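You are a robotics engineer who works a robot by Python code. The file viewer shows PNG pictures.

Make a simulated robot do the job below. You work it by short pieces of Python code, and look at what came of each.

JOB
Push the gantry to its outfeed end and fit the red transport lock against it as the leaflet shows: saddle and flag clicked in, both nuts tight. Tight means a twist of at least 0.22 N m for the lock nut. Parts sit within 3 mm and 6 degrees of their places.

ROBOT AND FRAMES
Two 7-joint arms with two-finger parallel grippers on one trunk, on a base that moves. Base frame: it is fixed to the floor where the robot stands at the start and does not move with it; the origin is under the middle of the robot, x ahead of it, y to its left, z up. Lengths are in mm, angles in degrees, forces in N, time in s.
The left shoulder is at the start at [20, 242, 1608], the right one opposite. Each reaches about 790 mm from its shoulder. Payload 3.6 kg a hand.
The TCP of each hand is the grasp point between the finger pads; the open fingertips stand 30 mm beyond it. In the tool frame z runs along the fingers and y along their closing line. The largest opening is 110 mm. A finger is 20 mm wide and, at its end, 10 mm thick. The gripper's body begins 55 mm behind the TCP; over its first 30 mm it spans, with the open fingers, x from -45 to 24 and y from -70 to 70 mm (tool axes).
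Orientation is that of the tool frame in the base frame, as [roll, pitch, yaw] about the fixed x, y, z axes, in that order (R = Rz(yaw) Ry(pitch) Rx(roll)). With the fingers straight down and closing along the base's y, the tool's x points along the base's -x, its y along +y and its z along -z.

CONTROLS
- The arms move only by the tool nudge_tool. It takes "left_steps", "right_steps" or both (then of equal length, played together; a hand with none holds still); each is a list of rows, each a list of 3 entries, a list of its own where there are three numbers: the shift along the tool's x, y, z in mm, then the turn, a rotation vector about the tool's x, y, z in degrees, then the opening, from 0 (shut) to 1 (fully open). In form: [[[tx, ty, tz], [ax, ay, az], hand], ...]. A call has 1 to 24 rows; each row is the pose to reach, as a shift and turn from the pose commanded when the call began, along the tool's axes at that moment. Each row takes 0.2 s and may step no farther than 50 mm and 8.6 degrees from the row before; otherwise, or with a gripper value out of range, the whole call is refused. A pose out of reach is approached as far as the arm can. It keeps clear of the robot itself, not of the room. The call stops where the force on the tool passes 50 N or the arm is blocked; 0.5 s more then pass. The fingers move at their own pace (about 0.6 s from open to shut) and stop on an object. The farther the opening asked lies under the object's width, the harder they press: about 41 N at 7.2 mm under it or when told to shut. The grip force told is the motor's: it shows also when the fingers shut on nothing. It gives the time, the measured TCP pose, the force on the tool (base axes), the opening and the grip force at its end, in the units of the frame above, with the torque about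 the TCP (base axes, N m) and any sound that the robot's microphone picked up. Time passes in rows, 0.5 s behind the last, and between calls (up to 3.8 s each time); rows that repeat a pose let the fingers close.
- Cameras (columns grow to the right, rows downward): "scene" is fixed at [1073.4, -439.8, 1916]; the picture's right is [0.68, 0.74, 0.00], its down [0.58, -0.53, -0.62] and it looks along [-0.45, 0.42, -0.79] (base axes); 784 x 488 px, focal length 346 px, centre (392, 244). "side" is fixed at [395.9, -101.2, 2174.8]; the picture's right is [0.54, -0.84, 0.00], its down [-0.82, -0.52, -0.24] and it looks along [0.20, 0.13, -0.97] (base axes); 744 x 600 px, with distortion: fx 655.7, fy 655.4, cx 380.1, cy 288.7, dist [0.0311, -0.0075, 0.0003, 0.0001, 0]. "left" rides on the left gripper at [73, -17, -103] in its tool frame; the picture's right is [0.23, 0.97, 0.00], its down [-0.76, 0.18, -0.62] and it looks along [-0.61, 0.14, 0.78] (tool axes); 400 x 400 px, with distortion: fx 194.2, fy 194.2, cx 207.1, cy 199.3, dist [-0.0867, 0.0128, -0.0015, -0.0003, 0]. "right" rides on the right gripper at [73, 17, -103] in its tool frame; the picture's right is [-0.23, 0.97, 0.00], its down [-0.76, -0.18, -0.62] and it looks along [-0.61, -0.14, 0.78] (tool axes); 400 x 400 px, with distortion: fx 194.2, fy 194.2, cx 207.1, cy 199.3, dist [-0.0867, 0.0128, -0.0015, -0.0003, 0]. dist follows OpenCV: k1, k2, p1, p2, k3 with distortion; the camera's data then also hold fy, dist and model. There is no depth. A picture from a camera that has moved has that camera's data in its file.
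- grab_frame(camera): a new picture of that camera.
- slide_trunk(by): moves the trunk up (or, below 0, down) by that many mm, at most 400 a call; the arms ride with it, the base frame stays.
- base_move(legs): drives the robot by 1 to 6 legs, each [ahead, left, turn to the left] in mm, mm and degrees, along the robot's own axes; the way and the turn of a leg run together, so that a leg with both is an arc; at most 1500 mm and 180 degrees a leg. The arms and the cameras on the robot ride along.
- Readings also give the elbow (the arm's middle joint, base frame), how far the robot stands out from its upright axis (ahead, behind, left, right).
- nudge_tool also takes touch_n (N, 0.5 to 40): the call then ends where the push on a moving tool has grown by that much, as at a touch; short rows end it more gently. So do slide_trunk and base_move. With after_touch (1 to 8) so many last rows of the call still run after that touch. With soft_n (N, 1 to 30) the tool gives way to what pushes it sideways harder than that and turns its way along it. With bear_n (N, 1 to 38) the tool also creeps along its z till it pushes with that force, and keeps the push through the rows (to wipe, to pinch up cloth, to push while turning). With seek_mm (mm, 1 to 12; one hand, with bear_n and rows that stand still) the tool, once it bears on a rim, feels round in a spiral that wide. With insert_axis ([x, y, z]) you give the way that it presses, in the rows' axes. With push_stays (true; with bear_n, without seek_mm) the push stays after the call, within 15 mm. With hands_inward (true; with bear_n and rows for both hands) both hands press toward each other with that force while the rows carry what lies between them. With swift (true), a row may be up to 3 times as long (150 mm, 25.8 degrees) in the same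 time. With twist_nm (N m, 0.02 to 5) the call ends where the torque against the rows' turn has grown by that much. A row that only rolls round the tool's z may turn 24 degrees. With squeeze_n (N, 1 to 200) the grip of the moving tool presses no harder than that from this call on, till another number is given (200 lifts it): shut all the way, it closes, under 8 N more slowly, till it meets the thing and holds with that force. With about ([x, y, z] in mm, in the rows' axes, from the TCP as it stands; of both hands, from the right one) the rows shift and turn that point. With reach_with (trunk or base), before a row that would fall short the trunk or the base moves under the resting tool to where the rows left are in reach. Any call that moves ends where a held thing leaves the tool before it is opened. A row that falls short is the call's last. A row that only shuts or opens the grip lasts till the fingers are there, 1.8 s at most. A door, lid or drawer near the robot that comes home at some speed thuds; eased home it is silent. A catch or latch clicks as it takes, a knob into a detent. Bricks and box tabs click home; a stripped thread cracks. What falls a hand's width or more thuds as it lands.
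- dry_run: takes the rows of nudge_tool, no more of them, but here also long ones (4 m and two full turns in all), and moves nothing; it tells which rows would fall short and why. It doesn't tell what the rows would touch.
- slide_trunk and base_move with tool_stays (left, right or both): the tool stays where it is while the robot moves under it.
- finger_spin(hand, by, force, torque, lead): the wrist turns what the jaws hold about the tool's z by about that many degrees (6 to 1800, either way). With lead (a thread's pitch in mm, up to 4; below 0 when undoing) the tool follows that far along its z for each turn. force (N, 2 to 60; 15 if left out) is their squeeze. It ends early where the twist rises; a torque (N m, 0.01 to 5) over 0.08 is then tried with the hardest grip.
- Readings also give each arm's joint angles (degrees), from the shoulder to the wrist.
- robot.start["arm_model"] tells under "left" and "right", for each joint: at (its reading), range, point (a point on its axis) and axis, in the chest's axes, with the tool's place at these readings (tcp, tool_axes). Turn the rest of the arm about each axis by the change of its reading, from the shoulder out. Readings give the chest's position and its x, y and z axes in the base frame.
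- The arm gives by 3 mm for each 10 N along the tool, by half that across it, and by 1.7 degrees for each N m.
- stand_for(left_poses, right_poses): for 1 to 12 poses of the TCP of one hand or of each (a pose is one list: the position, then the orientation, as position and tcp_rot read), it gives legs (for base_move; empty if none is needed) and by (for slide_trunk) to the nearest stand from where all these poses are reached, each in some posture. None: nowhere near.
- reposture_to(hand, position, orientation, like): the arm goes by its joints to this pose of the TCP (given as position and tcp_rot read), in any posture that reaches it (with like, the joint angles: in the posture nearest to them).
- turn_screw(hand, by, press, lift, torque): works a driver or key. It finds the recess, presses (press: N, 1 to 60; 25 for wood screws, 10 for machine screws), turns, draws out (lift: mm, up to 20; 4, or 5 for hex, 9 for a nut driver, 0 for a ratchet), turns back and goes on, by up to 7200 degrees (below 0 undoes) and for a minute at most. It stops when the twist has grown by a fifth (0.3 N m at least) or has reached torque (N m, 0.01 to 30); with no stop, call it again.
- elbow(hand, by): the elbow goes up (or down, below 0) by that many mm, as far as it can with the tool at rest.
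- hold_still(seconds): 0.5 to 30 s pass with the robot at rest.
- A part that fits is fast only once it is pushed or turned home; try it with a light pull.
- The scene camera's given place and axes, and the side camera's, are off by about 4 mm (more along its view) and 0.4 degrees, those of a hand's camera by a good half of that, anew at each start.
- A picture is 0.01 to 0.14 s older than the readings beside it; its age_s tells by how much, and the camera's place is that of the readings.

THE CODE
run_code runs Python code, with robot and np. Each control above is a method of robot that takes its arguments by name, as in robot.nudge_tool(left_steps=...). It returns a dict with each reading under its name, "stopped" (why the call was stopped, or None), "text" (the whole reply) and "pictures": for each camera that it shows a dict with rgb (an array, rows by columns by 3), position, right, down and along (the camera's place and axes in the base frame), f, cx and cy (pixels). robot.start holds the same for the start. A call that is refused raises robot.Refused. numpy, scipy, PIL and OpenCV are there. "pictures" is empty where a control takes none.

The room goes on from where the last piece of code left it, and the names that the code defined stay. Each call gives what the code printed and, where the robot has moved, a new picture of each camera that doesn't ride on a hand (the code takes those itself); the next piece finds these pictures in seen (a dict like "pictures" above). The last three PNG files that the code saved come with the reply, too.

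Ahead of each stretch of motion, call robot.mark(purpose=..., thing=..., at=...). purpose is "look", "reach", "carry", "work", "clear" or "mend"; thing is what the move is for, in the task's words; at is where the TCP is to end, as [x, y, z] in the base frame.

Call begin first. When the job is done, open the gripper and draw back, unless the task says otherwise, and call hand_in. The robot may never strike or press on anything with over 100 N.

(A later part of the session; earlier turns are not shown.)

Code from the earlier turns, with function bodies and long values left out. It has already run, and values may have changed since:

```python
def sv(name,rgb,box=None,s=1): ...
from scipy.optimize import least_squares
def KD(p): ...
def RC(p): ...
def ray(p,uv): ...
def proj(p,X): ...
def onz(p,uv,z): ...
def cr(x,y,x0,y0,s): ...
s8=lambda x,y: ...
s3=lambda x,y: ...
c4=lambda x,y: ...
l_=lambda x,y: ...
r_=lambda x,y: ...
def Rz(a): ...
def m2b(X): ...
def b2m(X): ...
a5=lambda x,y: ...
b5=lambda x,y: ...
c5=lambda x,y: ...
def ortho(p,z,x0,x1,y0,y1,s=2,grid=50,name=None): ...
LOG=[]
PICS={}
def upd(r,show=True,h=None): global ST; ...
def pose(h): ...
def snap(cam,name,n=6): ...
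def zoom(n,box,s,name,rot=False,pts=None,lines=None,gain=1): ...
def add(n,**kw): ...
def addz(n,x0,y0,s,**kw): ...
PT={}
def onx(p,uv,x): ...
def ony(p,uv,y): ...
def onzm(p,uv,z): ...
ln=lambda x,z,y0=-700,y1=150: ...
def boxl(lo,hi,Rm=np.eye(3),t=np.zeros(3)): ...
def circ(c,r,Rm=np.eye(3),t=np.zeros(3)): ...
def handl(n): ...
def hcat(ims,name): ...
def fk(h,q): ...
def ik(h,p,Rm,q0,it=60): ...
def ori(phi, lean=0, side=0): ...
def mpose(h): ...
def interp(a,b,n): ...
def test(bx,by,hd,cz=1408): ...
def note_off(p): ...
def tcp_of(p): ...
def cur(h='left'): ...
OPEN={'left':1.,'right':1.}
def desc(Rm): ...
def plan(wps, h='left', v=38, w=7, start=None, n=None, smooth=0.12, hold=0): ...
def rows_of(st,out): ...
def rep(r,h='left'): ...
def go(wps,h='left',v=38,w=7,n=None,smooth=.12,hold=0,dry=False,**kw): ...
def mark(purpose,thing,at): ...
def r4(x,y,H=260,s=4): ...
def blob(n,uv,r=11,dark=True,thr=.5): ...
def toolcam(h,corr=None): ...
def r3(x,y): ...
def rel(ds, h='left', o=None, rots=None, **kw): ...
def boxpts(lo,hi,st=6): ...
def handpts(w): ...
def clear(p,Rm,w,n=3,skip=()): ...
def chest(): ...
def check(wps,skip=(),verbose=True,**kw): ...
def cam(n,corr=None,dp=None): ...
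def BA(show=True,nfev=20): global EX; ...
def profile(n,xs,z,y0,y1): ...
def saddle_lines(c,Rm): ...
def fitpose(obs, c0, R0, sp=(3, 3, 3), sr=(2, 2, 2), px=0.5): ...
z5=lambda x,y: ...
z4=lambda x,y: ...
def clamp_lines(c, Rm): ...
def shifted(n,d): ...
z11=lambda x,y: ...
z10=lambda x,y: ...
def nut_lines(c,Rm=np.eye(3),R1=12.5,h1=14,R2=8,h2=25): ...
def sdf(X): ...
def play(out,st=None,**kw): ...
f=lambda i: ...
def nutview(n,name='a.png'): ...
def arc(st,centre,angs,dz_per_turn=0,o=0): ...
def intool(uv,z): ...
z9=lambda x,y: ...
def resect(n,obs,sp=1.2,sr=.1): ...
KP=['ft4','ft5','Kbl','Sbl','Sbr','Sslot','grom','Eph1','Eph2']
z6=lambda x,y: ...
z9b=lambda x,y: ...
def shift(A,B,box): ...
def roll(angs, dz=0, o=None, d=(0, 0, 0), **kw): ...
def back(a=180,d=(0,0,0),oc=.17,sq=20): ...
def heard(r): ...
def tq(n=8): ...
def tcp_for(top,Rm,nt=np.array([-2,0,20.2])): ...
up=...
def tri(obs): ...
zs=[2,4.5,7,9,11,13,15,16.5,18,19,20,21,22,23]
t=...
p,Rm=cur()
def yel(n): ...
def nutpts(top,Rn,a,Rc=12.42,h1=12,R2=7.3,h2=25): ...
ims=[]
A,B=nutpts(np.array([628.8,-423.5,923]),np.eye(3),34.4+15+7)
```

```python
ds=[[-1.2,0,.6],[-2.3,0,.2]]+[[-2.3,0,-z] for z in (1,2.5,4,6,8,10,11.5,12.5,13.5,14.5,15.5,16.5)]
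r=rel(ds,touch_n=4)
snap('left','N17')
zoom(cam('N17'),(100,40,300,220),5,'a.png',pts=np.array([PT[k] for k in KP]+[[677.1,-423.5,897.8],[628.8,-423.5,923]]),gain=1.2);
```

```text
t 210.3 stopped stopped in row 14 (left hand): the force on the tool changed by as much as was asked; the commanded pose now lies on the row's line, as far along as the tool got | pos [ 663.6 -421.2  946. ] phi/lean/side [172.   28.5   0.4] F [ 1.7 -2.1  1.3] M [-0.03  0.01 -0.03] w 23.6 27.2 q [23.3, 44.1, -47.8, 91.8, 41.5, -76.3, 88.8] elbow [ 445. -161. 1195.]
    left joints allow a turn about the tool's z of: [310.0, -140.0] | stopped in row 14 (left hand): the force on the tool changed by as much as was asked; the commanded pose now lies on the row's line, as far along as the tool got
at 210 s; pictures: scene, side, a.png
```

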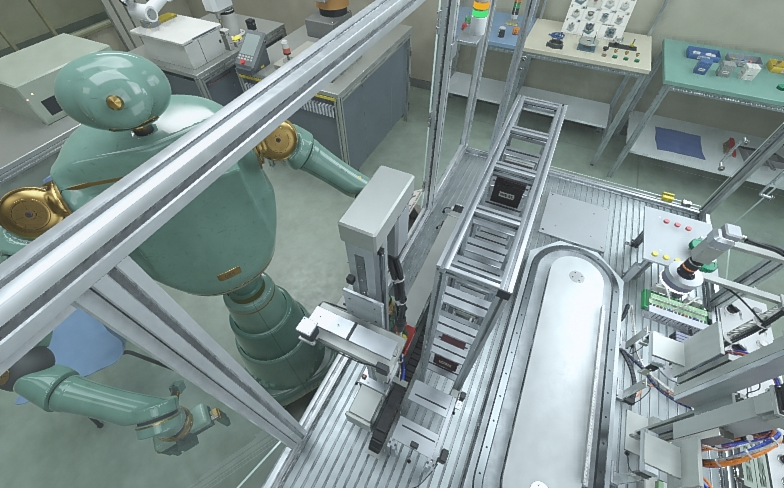

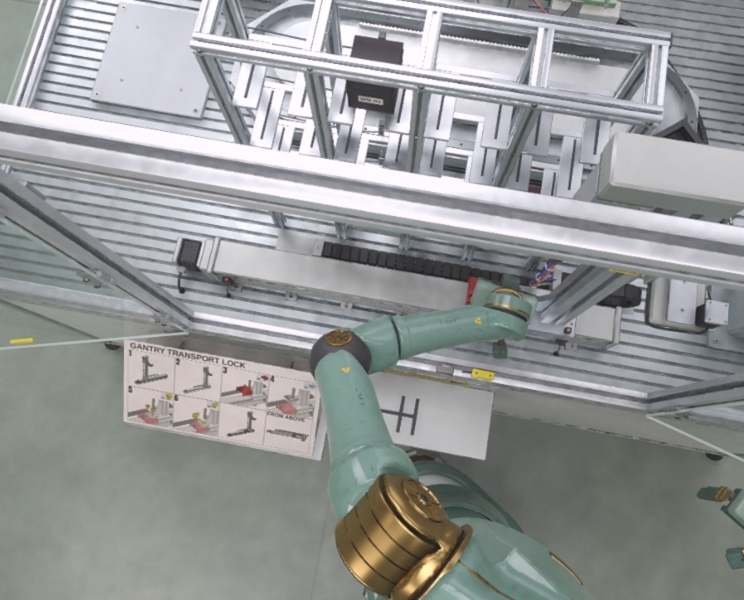

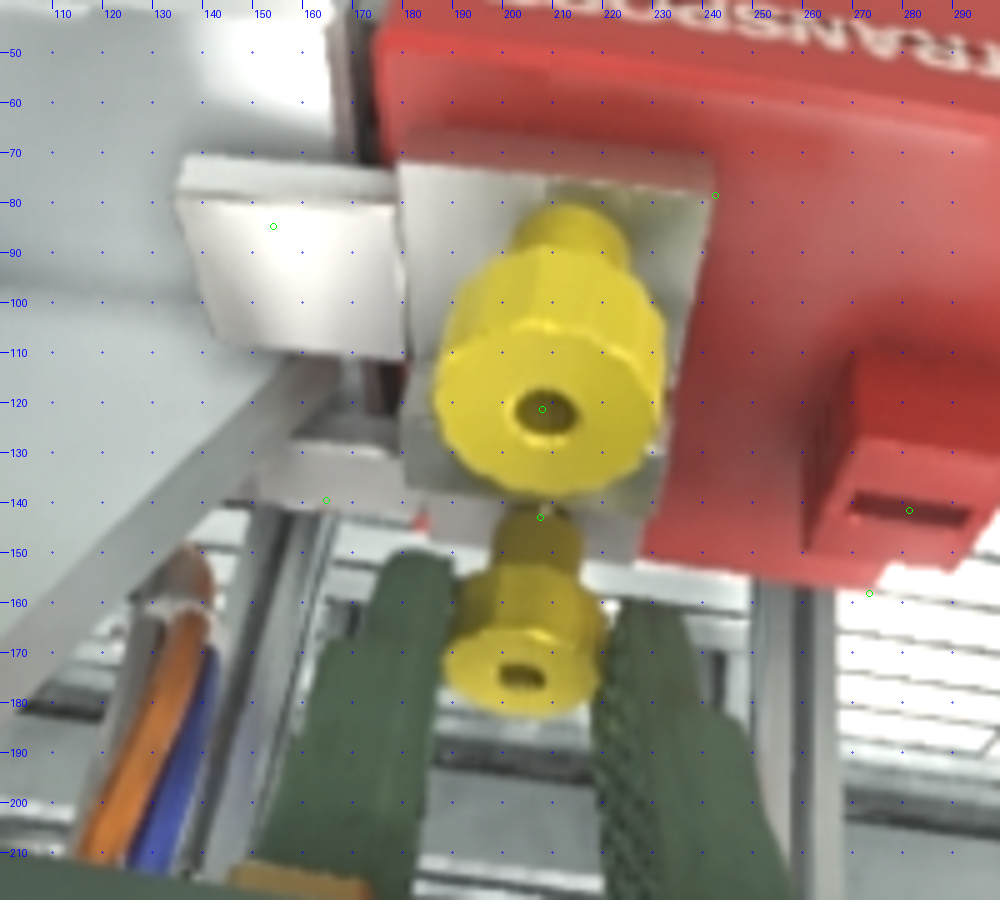

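```python
mark('work','rear lock nut',[675,-421,943])
st=cur(); nt=intool((203.8,174.9),21.8); ctr=st[0]+st[1]@nt; print(ctr)
angs=[3,9,17,25,33,41,49,57,65,73,81,87,90]
out=[(p+np.array([.25,-.3,-.9])*min(1,(i+1)/2),Rm_,.1) for i,(p,Rm_,o) in enumerate(arc(st,ctr,angs,1))]
for p,Rm_,o in out[::4]: print(p.round(1),desc(Rm_).round(),clear(p,Rm_,24,1))
print(robot.dry_run(left_steps=rows_of(st,out))['text'])
r=play(out,st,twist_nm=.15)
snap('left','N18')
zoom(cam('N18'),(100,40,300,220),5,'a.png',pts=np.array([PT[k] for k in KP]+[[677.1,-423.5,897.8],[628.8,-423.5,923]]),gain=1.2);
```

```text
[ 676.62 -422.99  928.34]
[ 663.8 -420.7  945.5] [169.  29.   0.] [(20.2, 'fing', 'gusset')]
[ 666.9 -414.7  945. ] [139.  29.   0.] [(23.1, 'fing', 'gusset')]
[ 673.  -410.7  944.9] [107.  29.   0.] [(27.8, 'fing', 'gusset')]
[ 678.7 -410.2  944.8] [82. 29.  0.] [(11.6, 'body', 'rack')]
every row is in reach
t 213.3 stopped None | pos [ 678.5 -410.8  946.8] phi/lean/side [82.2 28.5  1.1] F [-1.4  1.3  1.3] M [ 0.   -0.02 -0.01] w 23.5 26.6 q [37.9, 49.4, -57.2, 64.7, 111.7, -63.4, -52.8] elbow [ 486. -168. 1238.]
    left joints allow a turn about the tool's z of: [120.0, -250.0]
at 213 s; pictures: scene, side, a.png
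```

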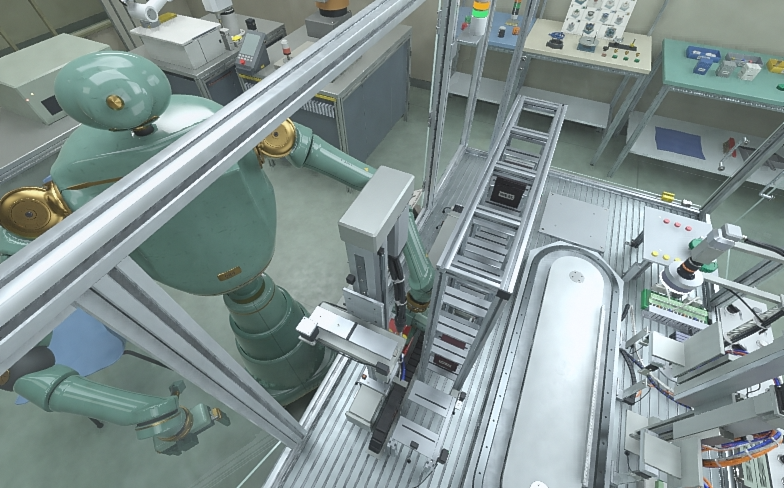

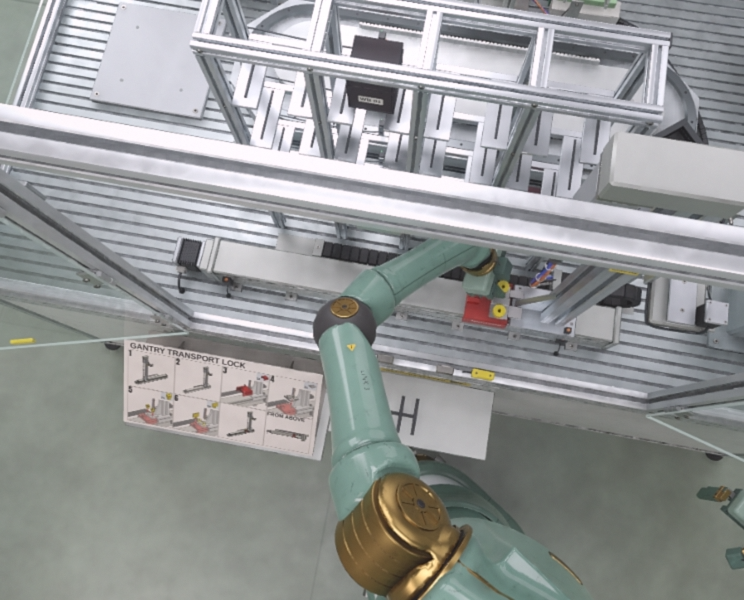

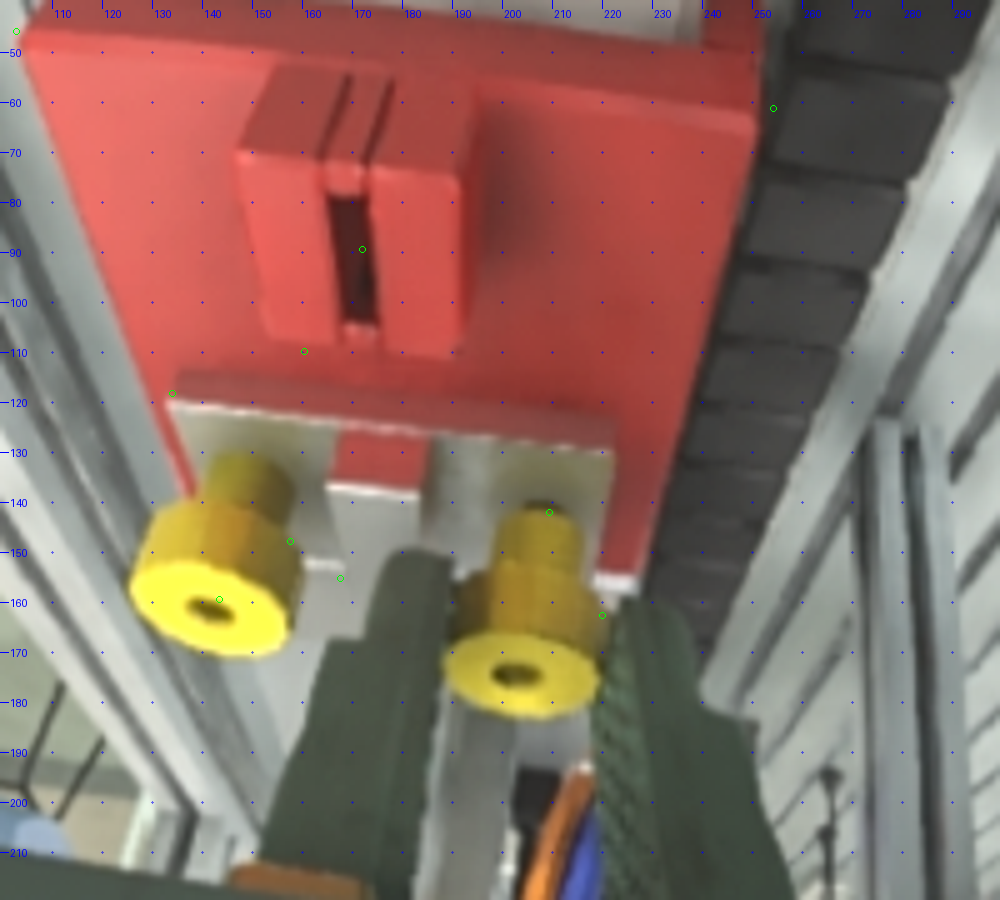

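```python
t17=resect('N17',[(PT['Kbl'],(242.6,78.0)),(PT['Sslot'],(281.3,142)),(np.array([628.8,-423.5,923]),(208.7,122))]); print(t17,st[0])
t18=resect('N18',[(PT['Kbl'],(132.7,119.7)),(PT['Sslot'],(170.2,92.3)),(np.array([628.8,-423.5,923]),(141.6,161.3)),(PT['Sbl'],(103,47.5))]); print(t18,out[-1][0])
p,Rm=cur()
print(t17+st[1]@nt, t18+Rm@intool((203.2,174.6),21.8))
CMD=(out[-1][0]+(t17-st[0]),out[-1][1]); print(CMD[0],desc(CMD[1]))
def gpose(ph,L,z,c=(677.1,-423.5)):
    Rm=ori(ph,L); return np.array([c[0],c[1],z])-24*Rm[:,2],Rm
for L in (9,10,11,12):
    print(L,[(ph,clear(*gpose(ph,L,921.5),34,1)[0]) for ph in (165,160,155,65,60,55,50)])
```

```text
res [ 0.1  0.9  0.3 -0.2 -0.5 -0.3] dp [-0.04 -0.06 -0.08]
[ 663.53 -421.23  945.9 ] [ 663.57 -421.19  945.99]
res [ 0.   0.1  0.2 -0.5  0.6 -0.2 -1.6  0.5] dp [ 0.81  0.74 -1.06]
[ 679.31 -410.04  945.71] [ 678.68 -410.24  944.84]
[ 676.59 -423.04  928.25] [ 676.81 -422.88  928.01]
[ 678.64 -410.28  944.75] [81.97 28.52  0.37]
9 [(165, (2.6, 'body', 'cable')), (160, (6.9, 'body', 'cable')), (155, (11.1, 'body', 'cable')), (65, (9.8, 'body', 'rack')), (60, (8.7, 'body', 'rack')), (55, (8.1, 'body', 'rack')), (50, (8.1, 'body', 'rack'))]
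10 [(165, (4.1, 'body', 'cable')), (160, (8.3, 'body', 'cable')), (155, (12.5, 'body', 'cable')), (65, (9.0, 'body', 'rack')), (60, (7.7, 'body', 'rack')), (55, (6.9, 'body', 'rack')), (50, (6.7, 'body', 'rack'))]
11 [(165, (5.5, 'body', 'cable')), (160, (9.8, 'body', 'cable')), (155, (14.0, 'body', 'cable')), (65, (8.1, 'body', 'rack')), (60, (6.7, 'body', 'rack')), (55, (5.8, 'body', 'rack')), (50, (5.4, 'body', 'rack'))]
12 [(165, (6.9, 'body', 'cable')), (160, (11.2, 'body', 'cable')), (155, (15.4, 'body', 'cable')), (65, (7.2, 'body', 'rack')), (60, (5.6, 'body', 'rack')), (55, (4.6, 'body', 'rack')), (50, (4.0, 'cam', 'rack'))]
at 213 s; pictures: none, as the robot has not moved
```

```python
AX=np.array([676.9,-423.2]); LEAN=10.5; GZ=922.0
def ease(n):
    k=np.arange(n); sp=np.minimum(1,np.minimum(k+1,n-k)/2.); return np.cumsum(sp)/sp.sum()
CMD=(CMD[0]+[.2,.1,.3],CMD[1])
g0=CMD[0]+24*CMD[1][:,2]; d0=desc(CMD[1])
out=[(CMD[0],CMD[1],.31)]
for s in ease(11):
    Rm=ori(d0[0]+(158-d0[0])*s,d0[1]+(LEAN-d0[1])*s,d0[2]*(1-s)); g=g0+(np.r_[AX,GZ]-g0)*s
    out.append((g-24*Rm[:,2],Rm,.31))
print(desc(ori(82,28,1)),[clear(p,Rm,34,1)[0][0] for p,Rm,o in out])
r=play(out,CMD); CMD=out[-1][:2]
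snap('left','N19')
zoom(cam('N19'),(100,40,300,220),5,'a.png',pts=np.array([PT[k] for k in KP]+[[676.9,-423.2,928],[628.8,-423.5,923]]),gain=1.2);
print(CMD[0],proj(toolcam('left'),CMD[1].T@(np.r_[AX,928]-CMD[0])))
```

```text
[82. 28.  1.] [11.5, 16.5, 23.3, 25.5, 24.8, 21.9, 19.3, 17.7, 17.4, 16.3, 15.5, 11.1]
t 216.3 stopped None | pos [ 673.1 -419.4  945.9] phi/lean/side [158.1  10.4  -0.1] F [-0.1  0.5  0.3] M [ 0.02 -0.01  0.01] w 34.1 0.1 q [43.6, 47.2, -67.5, 79.3, 74.6, -74.2, 65.0] elbow [ 497. -179. 1242.]
    left joints allow a turn about the tool's z of: [240.0, -110.0]
[ 672.84 -421.56  945.6 ] [204.11 175.15]
at 216 s; pictures: scene, side, a.png
```

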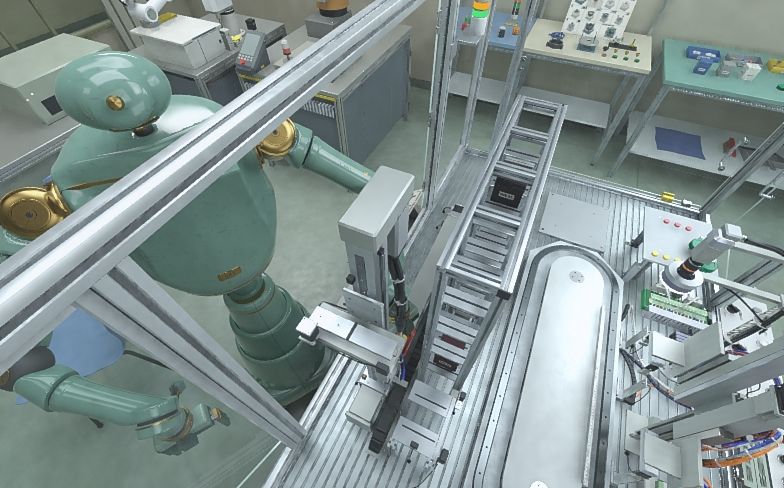

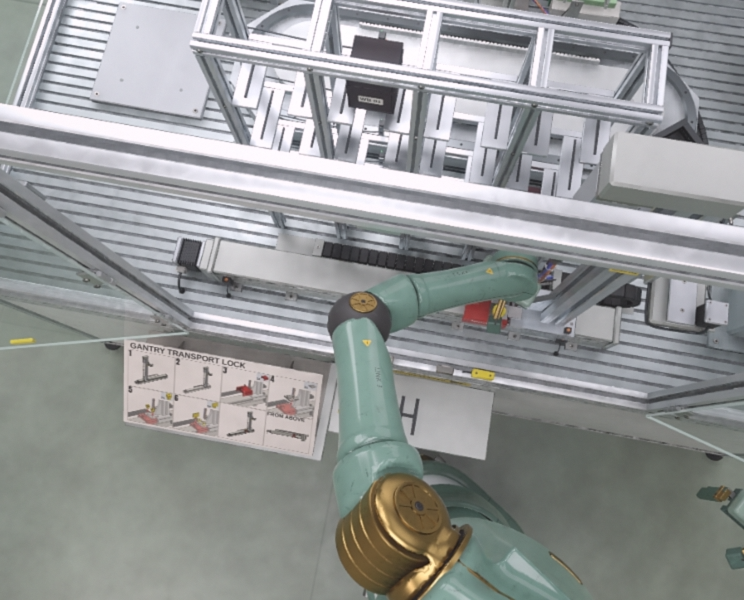

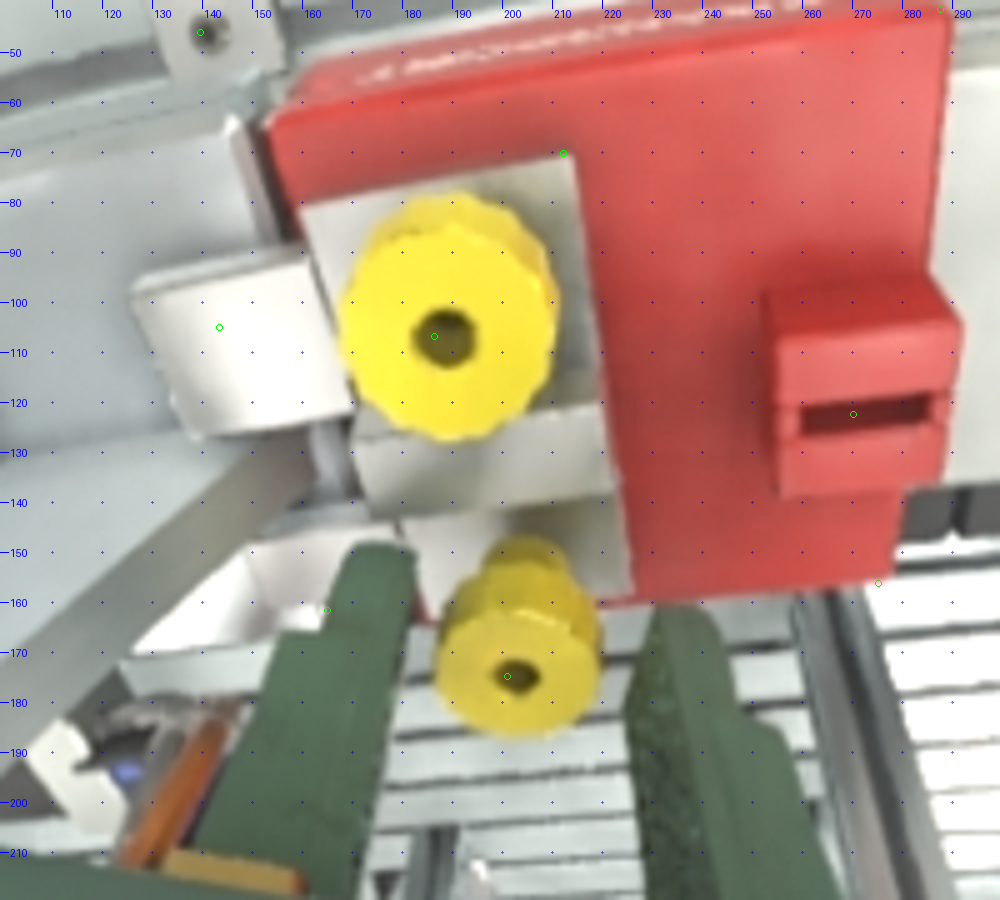

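```python
CMD=(CMD[0]+.8*CMD[1][:,1],CMD[1])
PH0,PH1=158,62
def fwd(n=9,tw=.12,press=.4,ph1=None):
    global CMD
    ph1=PH1 if ph1 is None else ph1
    out=[gpose(PH0+(ph1-PH0)*s,LEAN,GZ-.27*s-press*min(1,3*s),AX)+(OPEN['left'],) for s in ease(n)]
    r=play(out,CMD,twist_nm=tw,swift=True); CMD=out[-1][:2] if not r['stopped'] else cur(); return r
def bwd(n=7,oc=.17,sq=20):
    global CMD
    ph=desc(CMD[1])[0]
    out=[(CMD[0],CMD[1],.3)]+[gpose(ph+(PH0-ph)*s,LEAN,GZ,AX)+(.3,) for s in ease(n)]
    out+=[out[-1][:2]+(oc,)]
    r=play(out,CMD,squeeze_n=sq,swift=True); CMD=out[-1][:2] if not r['stopped'] else cur(); return r
g=gpose(PH0,LEAN,GZ,AX)
r=play([g+(.27,),g+(.17,)],CMD,squeeze_n=20); CMD=g
if np.linalg.norm(r['left_contact_force'])<7: r=fwd(11)
snap('left','N20'); snap('scene','CN1')
zoom(cam('N20'),(100,40,300,220),5,'a.png',pts=np.array([PT[k] for k in KP]+[[676.9,-423.2,928],[628.8,-423.5,923]]),gain=1.2);
```

```text
t 217.2 stopped None | pos [ 672.6 -422.9  946.1] phi/lean/side [158.2  10.1   0.1] F [ 1.7  2.4 -0.4] M [-0.06  0.03  0.07] w 24.1 16.8 q [43.6, 47.1, -67.5, 79.2, 75.0, -74.4, 65.0] elbow [ 498. -181. 1242.]
    left joints allow a turn about the tool's z of: [240.0, -110.0]
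t 219.9 stopped None | pos [ 679.5 -418.1  945.1] phi/lean/side [62.1 10.7  0.4] F [3.4 0.9 0.6] M [ 0.06 -0.04  0.03] w 24.1 16.8 q [46.5, 43.9, -64.6, 64.1, 98.0, -78.6, -49.7] elbow [ 503. -200. 1243.]
    left joints allow a turn about the tool's z of: [120.0, -220.0]
at 220 s; pictures: scene, side, a.png
```

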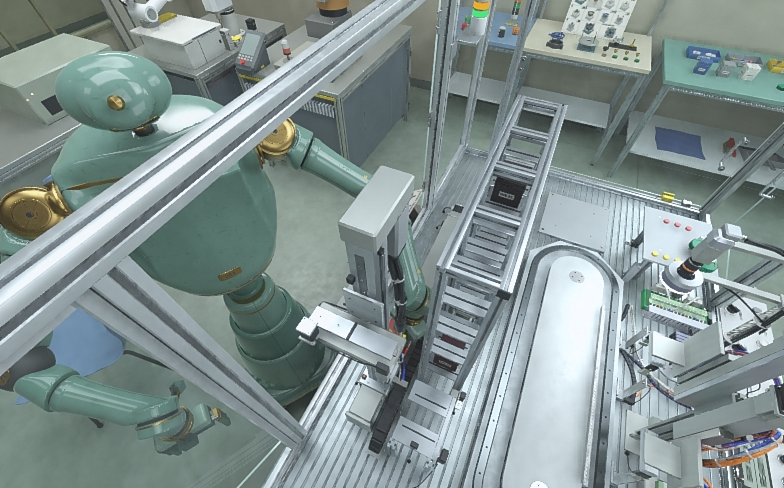

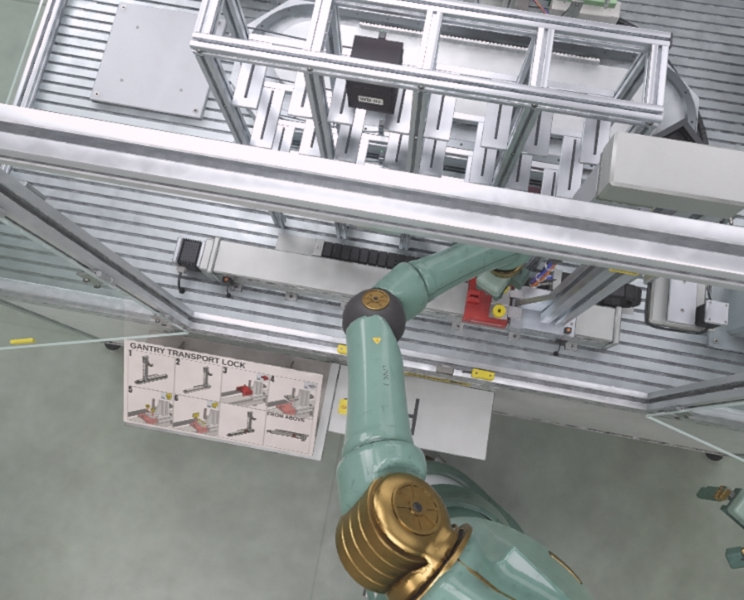

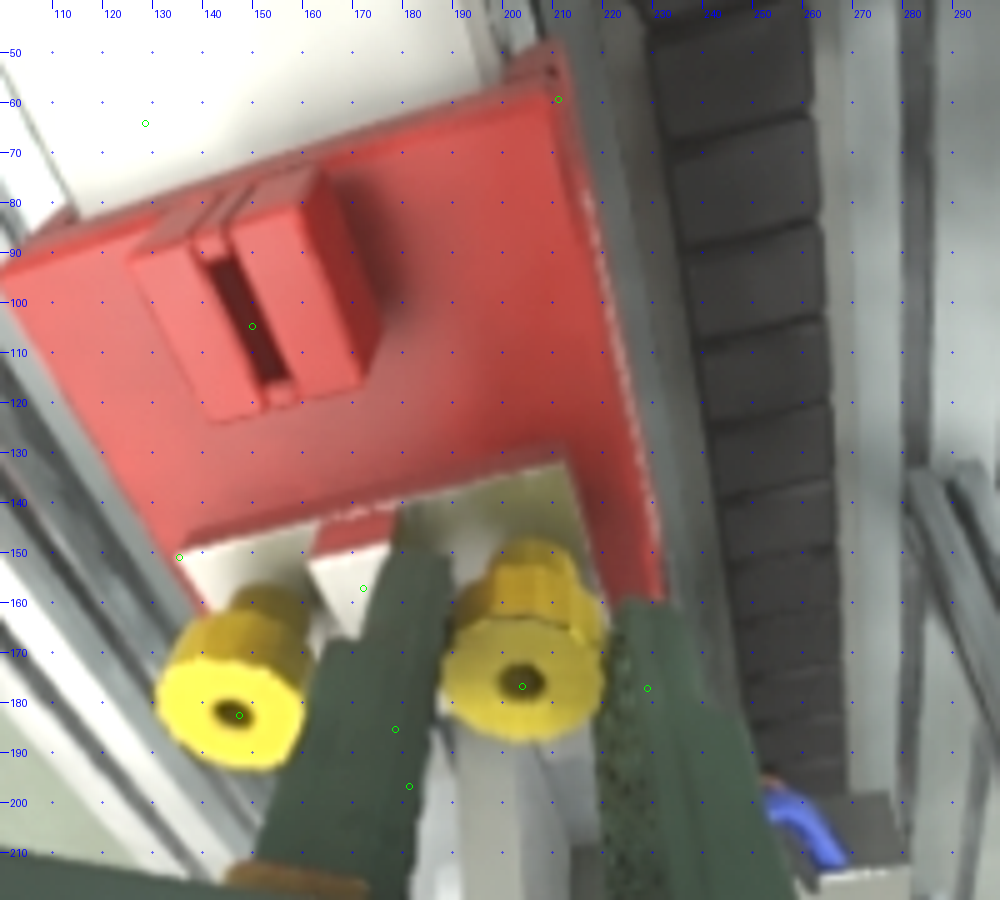

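```python
AX=AX+[.35,.25]; TOT=186
def bad(r): return r['stopped'] or np.linalg.norm(r['left_contact_force'])>8 or heard(r)
for i in range(5):
    GZ-=.1
    r=bwd()
    if bad(r): break
    r=fwd(8); TOT+=96
    if bad(r) or abs(r['left_moment'][2])>.11: break
snap('left','N21'); print(TOT,GZ)
hcat([zoom('N20',(120,110,240,210),5,None),zoom('N21',(120,110,240,210),5,None)],'a.png')
```

```text
t 222.6 stopped None | pos [ 672.9 -421.1  946. ] phi/lean/side [157.9  10.3   0.1] F [ 1.9  0.5 -0.4] M [ 0.04 -0.05  0.03] w 23.7 18.5 q [43.9, 47.2, -68.0, 79.2, 74.9, -73.9, 64.8] elbow [ 499. -182. 1245.]
    left joints allow a turn about the tool's z of: [240.0, -110.0]
t 224.5 stopped None | pos [ 677.7 -421.1  944.6] phi/lean/side [62.  10.4  0.5] F [0.8 1.3 0.4] M [-0.03 -0.05  0.06] w 23.7 18.4 q [46.9, 43.8, -65.2, 64.0, 98.3, -78.6, -49.6] elbow [ 507. -201. 1246.]
    left joints allow a turn about the tool's z of: [120.0, -220.0]
t 227.6 stopped None | pos [ 672.6 -422.2  945.8] phi/lean/side [158.   10.2   0.3] F [-1.1  2.5  0. ] M [-0.02 -0.    0.  ] w 23.7 18.0 q [44.1, 47.2, -68.1, 79.1, 75.2, -73.8, 64.6] elbow [ 499. -183. 1243.]
    left joints allow a turn about the tool's z of: [240.0, -110.0]
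t 229.6 stopped None | pos [ 678.1 -419.4  946. ] phi/lean/side [62.2 10.8  0.6] F [-2.3  1.9  3.3] M [ 0.07 -0.01  0.02] w 23.7 18.0 q [47.6, 44.0, -66.7, 63.6, 99.3, -77.7, -50.1] elbow [ 510. -206. 1249.]
    left joints allow a turn about the tool's z of: [120.0, -220.0]
t 232.9 stopped None | pos [ 674.2 -422.5  945.9] phi/lean/side [158.   10.4   0.1] F [0.1 1.3 0.5] M [ 0.03 -0.01  0.04] w 24.0 19.0 q [43.7, 47.0, -67.6, 79.0, 74.7, -74.1, 64.6] elbow [ 497. -186. 1243.]
    left joints allow a turn about the tool's z of: [240.0, -110.0]
t 234.9 stopped None | pos [ 678.5 -419.9  945.4] phi/lean/side [62.1 10.4  0.6] F [-1.9  0.7  1.3] M [-0.03  0.09  0.02] w 23.9 18.1 q [47.4, 43.7, -66.2, 63.6, 98.7, -78.2, -49.8] elbow [ 508. -205. 1246.]
    left joints allow a turn about the tool's z of: [120.0, -220.0]
t 237.6 stopped None | pos [ 673.6 -421.   945.9] phi/lean/side [158.4  10.2  -0.2] F [3.2 1.5 0.9] M [ 0.01 -0.05  0.05] w 24.0 18.4 q [44.8, 47.1, -69.2, 78.9, 75.3, -73.9, 65.5] elbow [ 502. -182. 1243.]
    left joints allow a turn about the tool's z of: [240.0, -110.0]
t 239.6 stopped None | pos [ 678.9 -421.3  945.9] phi/lean/side [62.  10.8  0.5] F [-1.   1.3 -0.4] M [-0.01 -0.01  0.05] w 24.0 18.1 q [47.3, 43.8, -65.9, 63.8, 98.9, -78.3, -49.8] elbow [ 506. -205. 1247.]
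    left joints allow a turn about the tool's z of: [120.0, -220.0]
t 241.9 stopped None | pos [ 673.9 -423.1  947.2] phi/lean/side [158.2  10.2  -0.1] F [ 1.6  3.7 -0.2] M [0.01 0.01 0.03] w 24.0 17.7 q [45.8, 47.4, -70.8, 79.3, 75.4, -73.2, 65.9] elbow [ 502. -185. 1248.]
    left joints allow a turn about the tool's z of: [240.0, -110.0]
t 243.9 stopped None | pos [ 679.8 -421.2  947.4] phi/lean/side [62.  10.5  0.6] F [-1.9  3.7  0.9] M [ 0.08 -0.05  0.04] w 23.8 17.7 q [48.0, 44.0, -67.2, 63.8, 99.3, -77.8, -49.8] elbow [ 508. -203. 1247.]
    left joints allow a turn about the tool's z of: [120.0, -220.0]
666 921.4999999999999
at 244 s; pictures: scene, side, a.png
```

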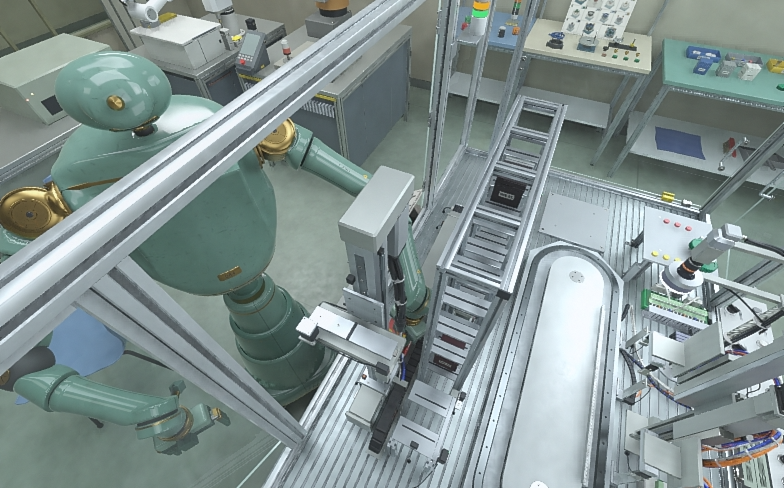

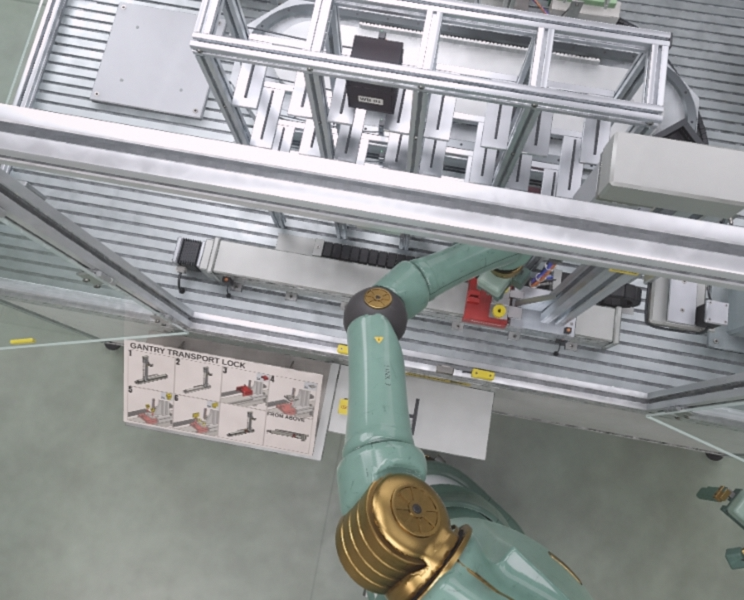

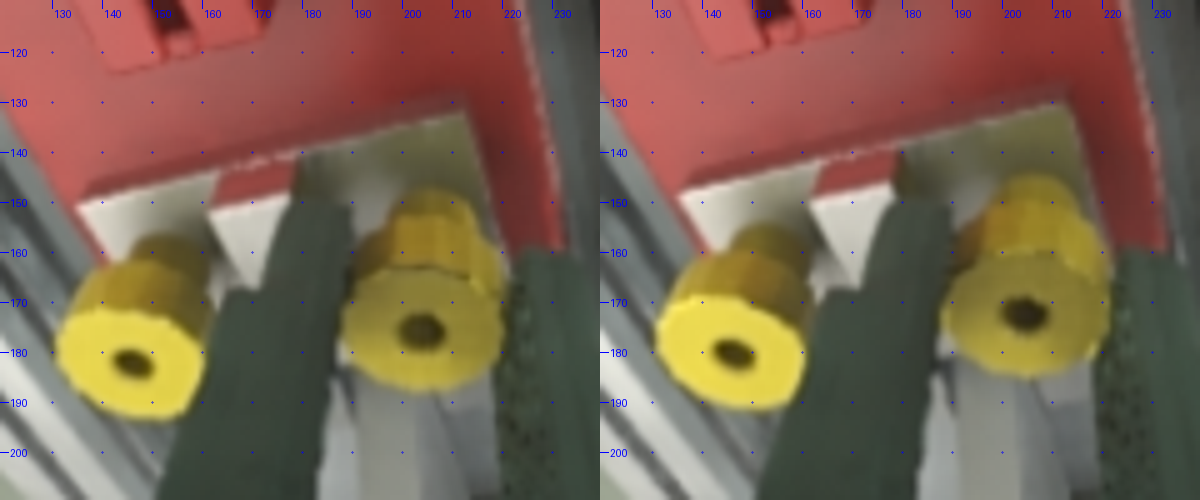

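```python
zoom(cam('N21'),(100,40,300,220),5,'a.png',pts=np.array([PT[k] for k in KP]+[[676.9,-423.2,926.5],[628.8,-423.5,923]]),gain=1.2);
A=PICS['N20']['rgb'].astype(float); B=PICS['N21']['rgb'].astype(float)
bx={'slot':((135,88,162,122),PT['Sslot'],(149.2,103.6)),'fn':((128,165,160,196),np.array([628.8,-423.5,923]),(146.2,182.2)),'Sbr':((195,45,220,70),PT['Sbr'],(210,58.5)),'Sbl':((90,82,112,104),PT['Sbl'],(98,94))}
S={k:shift(A,B,v[0])[:2] for k,v in bx.items()}; print(S)
c20=cam('N20')
def f(x): return np.concatenate([proj(cam('N20',dp=np.r_[m2b(x),0,0,0]),m2b(v[1]))-proj(c20,m2b(v[1]))-S[k] for k,v in bx.items()])
s=least_squares(f,np.zeros(3)); print(s.x,s.fun)
print(resect('N20',[(v[1],v[2]) for k,v in bx.items() if k in('slot','fn')]+[(PT['Kbl'],(135,150.3))]),CMD[0])
```

```text
{'slot': array([ 0.58, -2.75]), 'fn': array([-0.04, -1.88]), 'Sbr': array([ 0.96, -2.47]), 'Sbl': array([ 0.3 , -2.42])}
[-0.78 -1.24  0.73] [-0.07  0.16  0.39  0.02 -0.21 -0.27 -0.03  0.1 ]
res [-0.   0.1  0.5 -0.1 -0.3  0.1] dp [ 0.16 -0.92 -0.08]
[ 679.66 -419.07  944.99] [ 679.3  -419.09  944.43]
at 244 s; pictures: a.png
```

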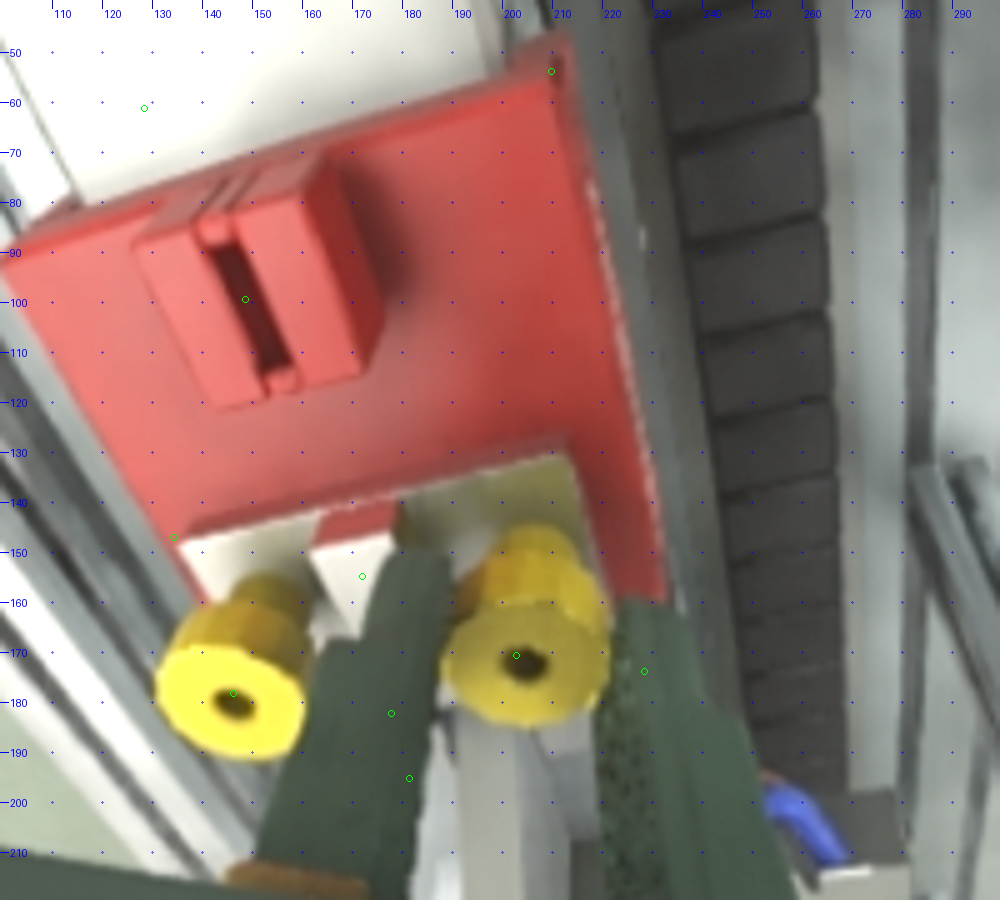

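```python
T20=np.array([679.4,-419.1,945.0])
def true62():
    snap('left','_t',3); B=PICS['_t']['rgb'].astype(float)
    S={k:shift(A,B,v[0])[:2] for k,v in bx.items()}
    def f(x): return np.concatenate([proj(cam('N20',dp=np.r_[m2b(x),0,0,0]),m2b(v[1]))-proj(cam('N20',dp=np.zeros(6)),m2b(v[1]))-S[k] for k,v in bx.items()])
    s=least_squares(f,np.zeros(3)); return T20+s.x,np.abs(s.fun).max()
CMD=(CMD[0]+[-.3,-1.5,1.3],CMD[1])
def strokes(n):
    global CMD,GZ,TOT
    for i in range(n):
        GZ=max(GZ-.1,920.6)
        r=bwd()
        if bad(r): return r
        r=fwd(8); TOT+=96
        if bad(r) or abs(r['left_moment'][2])>.12: return r
        t,e=true62(); d=t-CMD[0]; print('   drift',d.round(1),round(e,2))
        if e>1.2 or np.linalg.norm(d)>3: return r
        CMD=(CMD[0]+.5*d,CMD[1])
    return r
r=strokes(6)
snap('left','N22'); print(TOT,GZ)
hcat([zoom('N20',(120,110,240,210),5,None),zoom('N22',(120,110,240,210),5,None)],'a.png')
```

```text
t 246.6 stopped None | pos [ 673.4 -421.6  944.2] phi/lean/side [158.   10.2   0.4] F [-1.4 -0.4  1.6] M [-0.01  0.02 -0.02] w 23.5 20.2 q [45.3, 47.4, -70.4, 78.8, 75.5, -72.4, 64.7] elbow [ 500. -184. 1250.]
    left joints allow a turn about the tool's z of: [240.0, -110.0]
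t 248.6 stopped None | pos [ 679.  -418.9  945. ] phi/lean/side [62.2 10.5  0.3] F [-2.8  1.   0.4] M [-0.1  -0.03 -0.01] w 23.4 19.6 q [47.6, 44.0, -66.9, 63.8, 98.9, -77.3, -49.9] elbow [ 507. -202. 1249.]
    left joints allow a turn about the tool's z of: [120.0, -220.0]
   drift [-0.6 -1.  -0. ] 0.69
t 251.1 stopped None | pos [ 673.8 -421.5  946. ] phi/lean/side [158.1  10.4   0.2] F [-1.6  0.5  1.9] M [0.01 0.01 0.05] w 23.4 19.4 q [45.4, 47.6, -70.4, 79.1, 75.5, -72.5, 64.9] elbow [ 504. -180. 1247.]
    left joints allow a turn about the tool's z of: [240.0, -110.0]
t 253.1 stopped None | pos [ 679.  -419.9  946.4] phi/lean/side [62.  10.8  0.6] F [-4.8  1.   4.6] M [ 0.02 -0.03  0.  ] w 23.4 18.7 q [48.6, 44.2, -68.5, 63.4, 100.3, -76.7, -50.7] elbow [ 507. -204. 1251.]
    left joints allow a turn about the tool's z of: [120.0, -220.0]
   drift [-0.7 -1.1  1. ] 0.46
t 256.2 stopped None | pos [ 674.2 -421.4  944.2] phi/lean/side [158.   10.1   0.3] F [-1.2 -3.1  1.5] M [-0.01 -0.01  0.03] w 23.6 18.3 q [44.9, 47.3, -69.7, 78.6, 75.7, -72.8, 64.5] elbow [ 502. -182. 1246.]
    left joints allow a turn about the tool's z of: [240.0, -110.0]
t 258.2 stopped None | pos [ 680.2 -419.6  944.5] phi/lean/side [62.4 10.6  0.5] F [-3.6 -3.7  3.5] M [-0.05  0.11  0.05] w 23.5 18.5 q [48.2, 44.0, -67.9, 63.2, 99.7, -76.9, -50.2] elbow [ 508. -206. 1247.]
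    left joints allow a turn about the tool's z of: [120.0, -220.0]
   drift [-0.9 -1.1 -0.1] 0.92
t 261.6 stopped None | pos [ 673.2 -421.9  946. ] phi/lean/side [158.2   9.9   0.1] F [-2.2 -1.9  0.4] M [-0.15  0.04 -0.03] w 24.2 18.5 q [44.6, 47.0, -68.9, 78.3, 75.7, -73.3, 64.3] elbow [ 496. -187. 1244.]
    left joints allow a turn about the tool's z of: [240.0, -110.0]
t 263.5 stopped None | pos [ 678.8 -420.2  944.2] phi/lean/side [62.6 10.8  0.6] F [-4.8 -2.4  3.1] M [-0.1   0.15  0.02] w 24.0 18.2 q [47.8, 43.9, -67.1, 63.3, 99.5, -77.2, -50.2] elbow [ 508. -203. 1248.]
    left joints allow a turn about the tool's z of: [120.0, -220.0]
   drift [-1.1 -1.7  0.2] 0.64
t 266.9 stopped None | pos [ 673.2 -422.   944.8] phi/lean/side [157.9  10.    0.3] F [-1.6 -3.8  0.5] M [-0.1  -0.03 -0.03] w 24.0 18.8 q [44.0, 47.1, -68.1, 78.6, 75.4, -73.6, 64.2] elbow [ 501. -184. 1241.]
    left joints allow a turn about the tool's z of: [240.0, -110.0]
t 268.9 stopped None | pos [ 679.1 -419.7  943.9] phi/lean/side [62.4 10.9  0.6] F [-2.7 -4.5  0.4] M [-0.09  0.11  0.04] w 24.0 18.8 q [47.2, 43.9, -66.2, 63.3, 99.2, -77.6, -50.4] elbow [ 508. -201. 1246.]
    left joints allow a turn about the tool's z of: [120.0, -220.0]
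   drift [-0.9 -1.  -0.1] 1.06
t 272.2 stopped None | pos [ 672.5 -421.8  944.6] phi/lean/side [158.3  10.    0.4] F [-2.6 -4.3 -0.1] M [-0.05  0.03 -0.03] w 23.5 18.3 q [43.3, 46.9, -67.0, 78.5, 75.1, -73.9, 64.0] elbow [ 499. -185. 1239.]
    left joints allow a turn about the tool's z of: [240.0, -110.0]
t 274.2 stopped None | pos [ 680.4 -419.9  944. ] phi/lean/side [62.4 11.2  0.5] F [-4.1 -6.2 -0.5] M [-0.15  0.14  0.04] w 23.5 18.0 q [46.9, 43.7, -65.6, 63.0, 99.2, -77.6, -50.9] elbow [ 505. -205. 1247.]
    left joints allow a turn about the tool's z of: [120.0, -220.0]
   drift [-1.  -1.4 -0.2] 0.87
1242 920.8999999999997
at 274 s; pictures: scene, side, a.png
```

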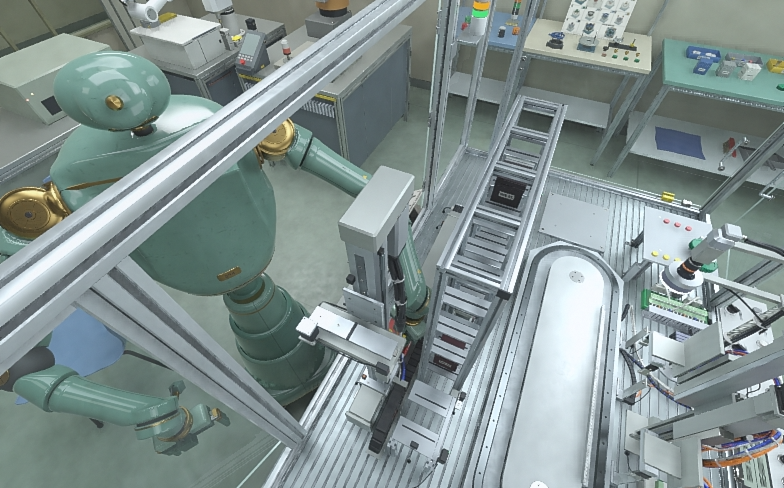

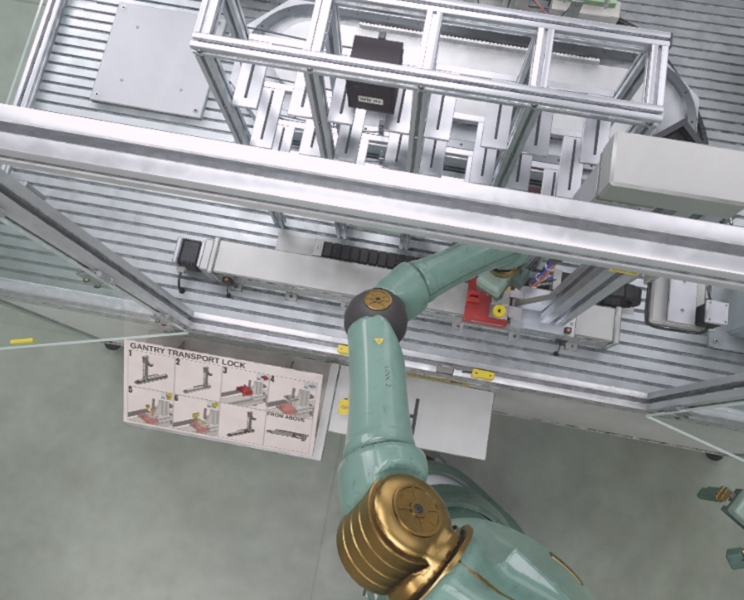

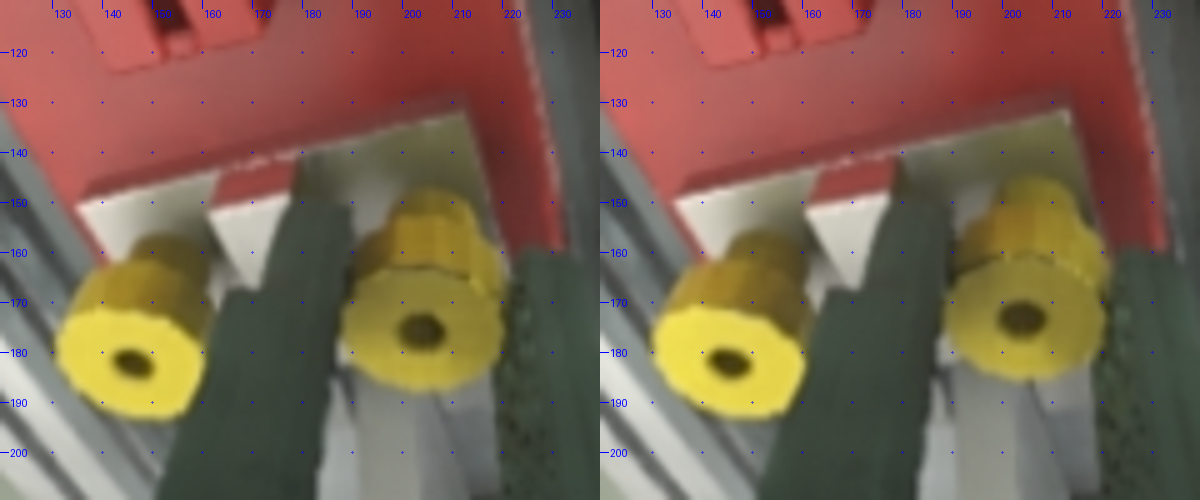

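```python
CMD=(CMD[0]+[1.2,1.7,0],CMD[1])
def strokes(n):
    global CMD,GZ,TOT
    for i in range(n):
        GZ=max(GZ-.1,920.6)
        r=bwd(); F1=b2m(r['left_contact_force'])
        if bad(r): return r
        r=fwd(9); TOT+=96
        if bad(r) or abs(r['left_moment'][2])>.12: return r
        F=(F1+b2m(r['left_contact_force']))/2; CMD=(CMD[0]-.12*F*[1,1,0],CMD[1])
    return r
r=strokes(5)
snap('left','N23'); print(TOT,GZ)
hcat([zoom('N20',(120,110,240,210),5,None),zoom('N23',(120,110,240,210),5,None)],'a.png')
```

```text
t 277.8 stopped None | pos [ 675.  -421.8  944.2] phi/lean/side [158.3  10.2   0.3] F [-1.8 -2.3  0. ] M [-0.   -0.06  0.03] w 23.8 18.8 q [42.9, 46.5, -66.5, 78.2, 74.6, -74.1, 64.1] elbow [ 494. -186. 1238.]
    left joints allow a turn about the tool's z of: [240.0, -110.0]
t 279.9 stopped None | pos [ 679.5 -421.5  942.2] phi/lean/side [62.3 11.   0.7] F [-3.  -4.3  0. ] M [-0.02 -0.04  0.03] w 23.8 18.3 q [46.6, 43.3, -65.1, 62.7, 98.6, -78.0, -50.6] elbow [ 504. -205. 1241.]
    left joints allow a turn about the tool's z of: [120.0, -220.0]
t 283.2 stopped None | pos [ 673.8 -421.3  943.4] phi/lean/side [158.3  10.2   0.4] F [-1.7 -1.6  1.3] M [ 0.   -0.02 -0.02] w 23.7 19.4 q [42.3, 46.5, -65.7, 78.4, 74.4, -74.2, 63.9] elbow [ 493. -182. 1241.]
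    left joints allow a turn about the tool's z of: [240.0, -110.0]
t 285.4 stopped None | pos [ 680.5 -419.1  943.6] phi/lean/side [62.3 10.9  0.6] F [-0.8 -3.3 -0.2] M [-0.07  0.16  0.02] w 23.7 18.4 q [46.3, 43.3, -64.6, 62.7, 98.3, -78.1, -50.8] elbow [ 506. -209. 1244.]
    left joints allow a turn about the tool's z of: [120.0, -220.0]
t 287.9 stopped None | pos [ 674.8 -423.1  945.4] phi/lean/side [158.3  10.4   0.3] F [ 0.7 -1.5  1.1] M [-0.08  0.04  0.01] w 24.0 18.4 q [43.2, 46.7, -67.3, 78.4, 74.4, -73.4, 64.3] elbow [ 498. -182. 1244.]
    left joints allow a turn about the tool's z of: [240.0, -110.0]
t 289.3 stopped stopped in row 4 (left hand): the torque grew by the amount asked; the commanded pose is now the measured one | pos [ 674.9 -419.6  944.2] phi/lean/side [127.1  10.1   0.5] F [-0.5  0.2  1.5] M [ 0.01 -0.07 -0.14] w 23.7 16.9 q [43.5, 47.9, -67.1, 76.0, 81.4, -69.2, 25.7] elbow [ 498. -176. 1248.]
    left joints allow a turn about the tool's z of: [190.0, -150.0] | stopped in row 4 (left hand): the torque grew by the amount asked; the commanded pose is now the measured one
1530 920.6
at 289 s; pictures: scene, side, a.png
```

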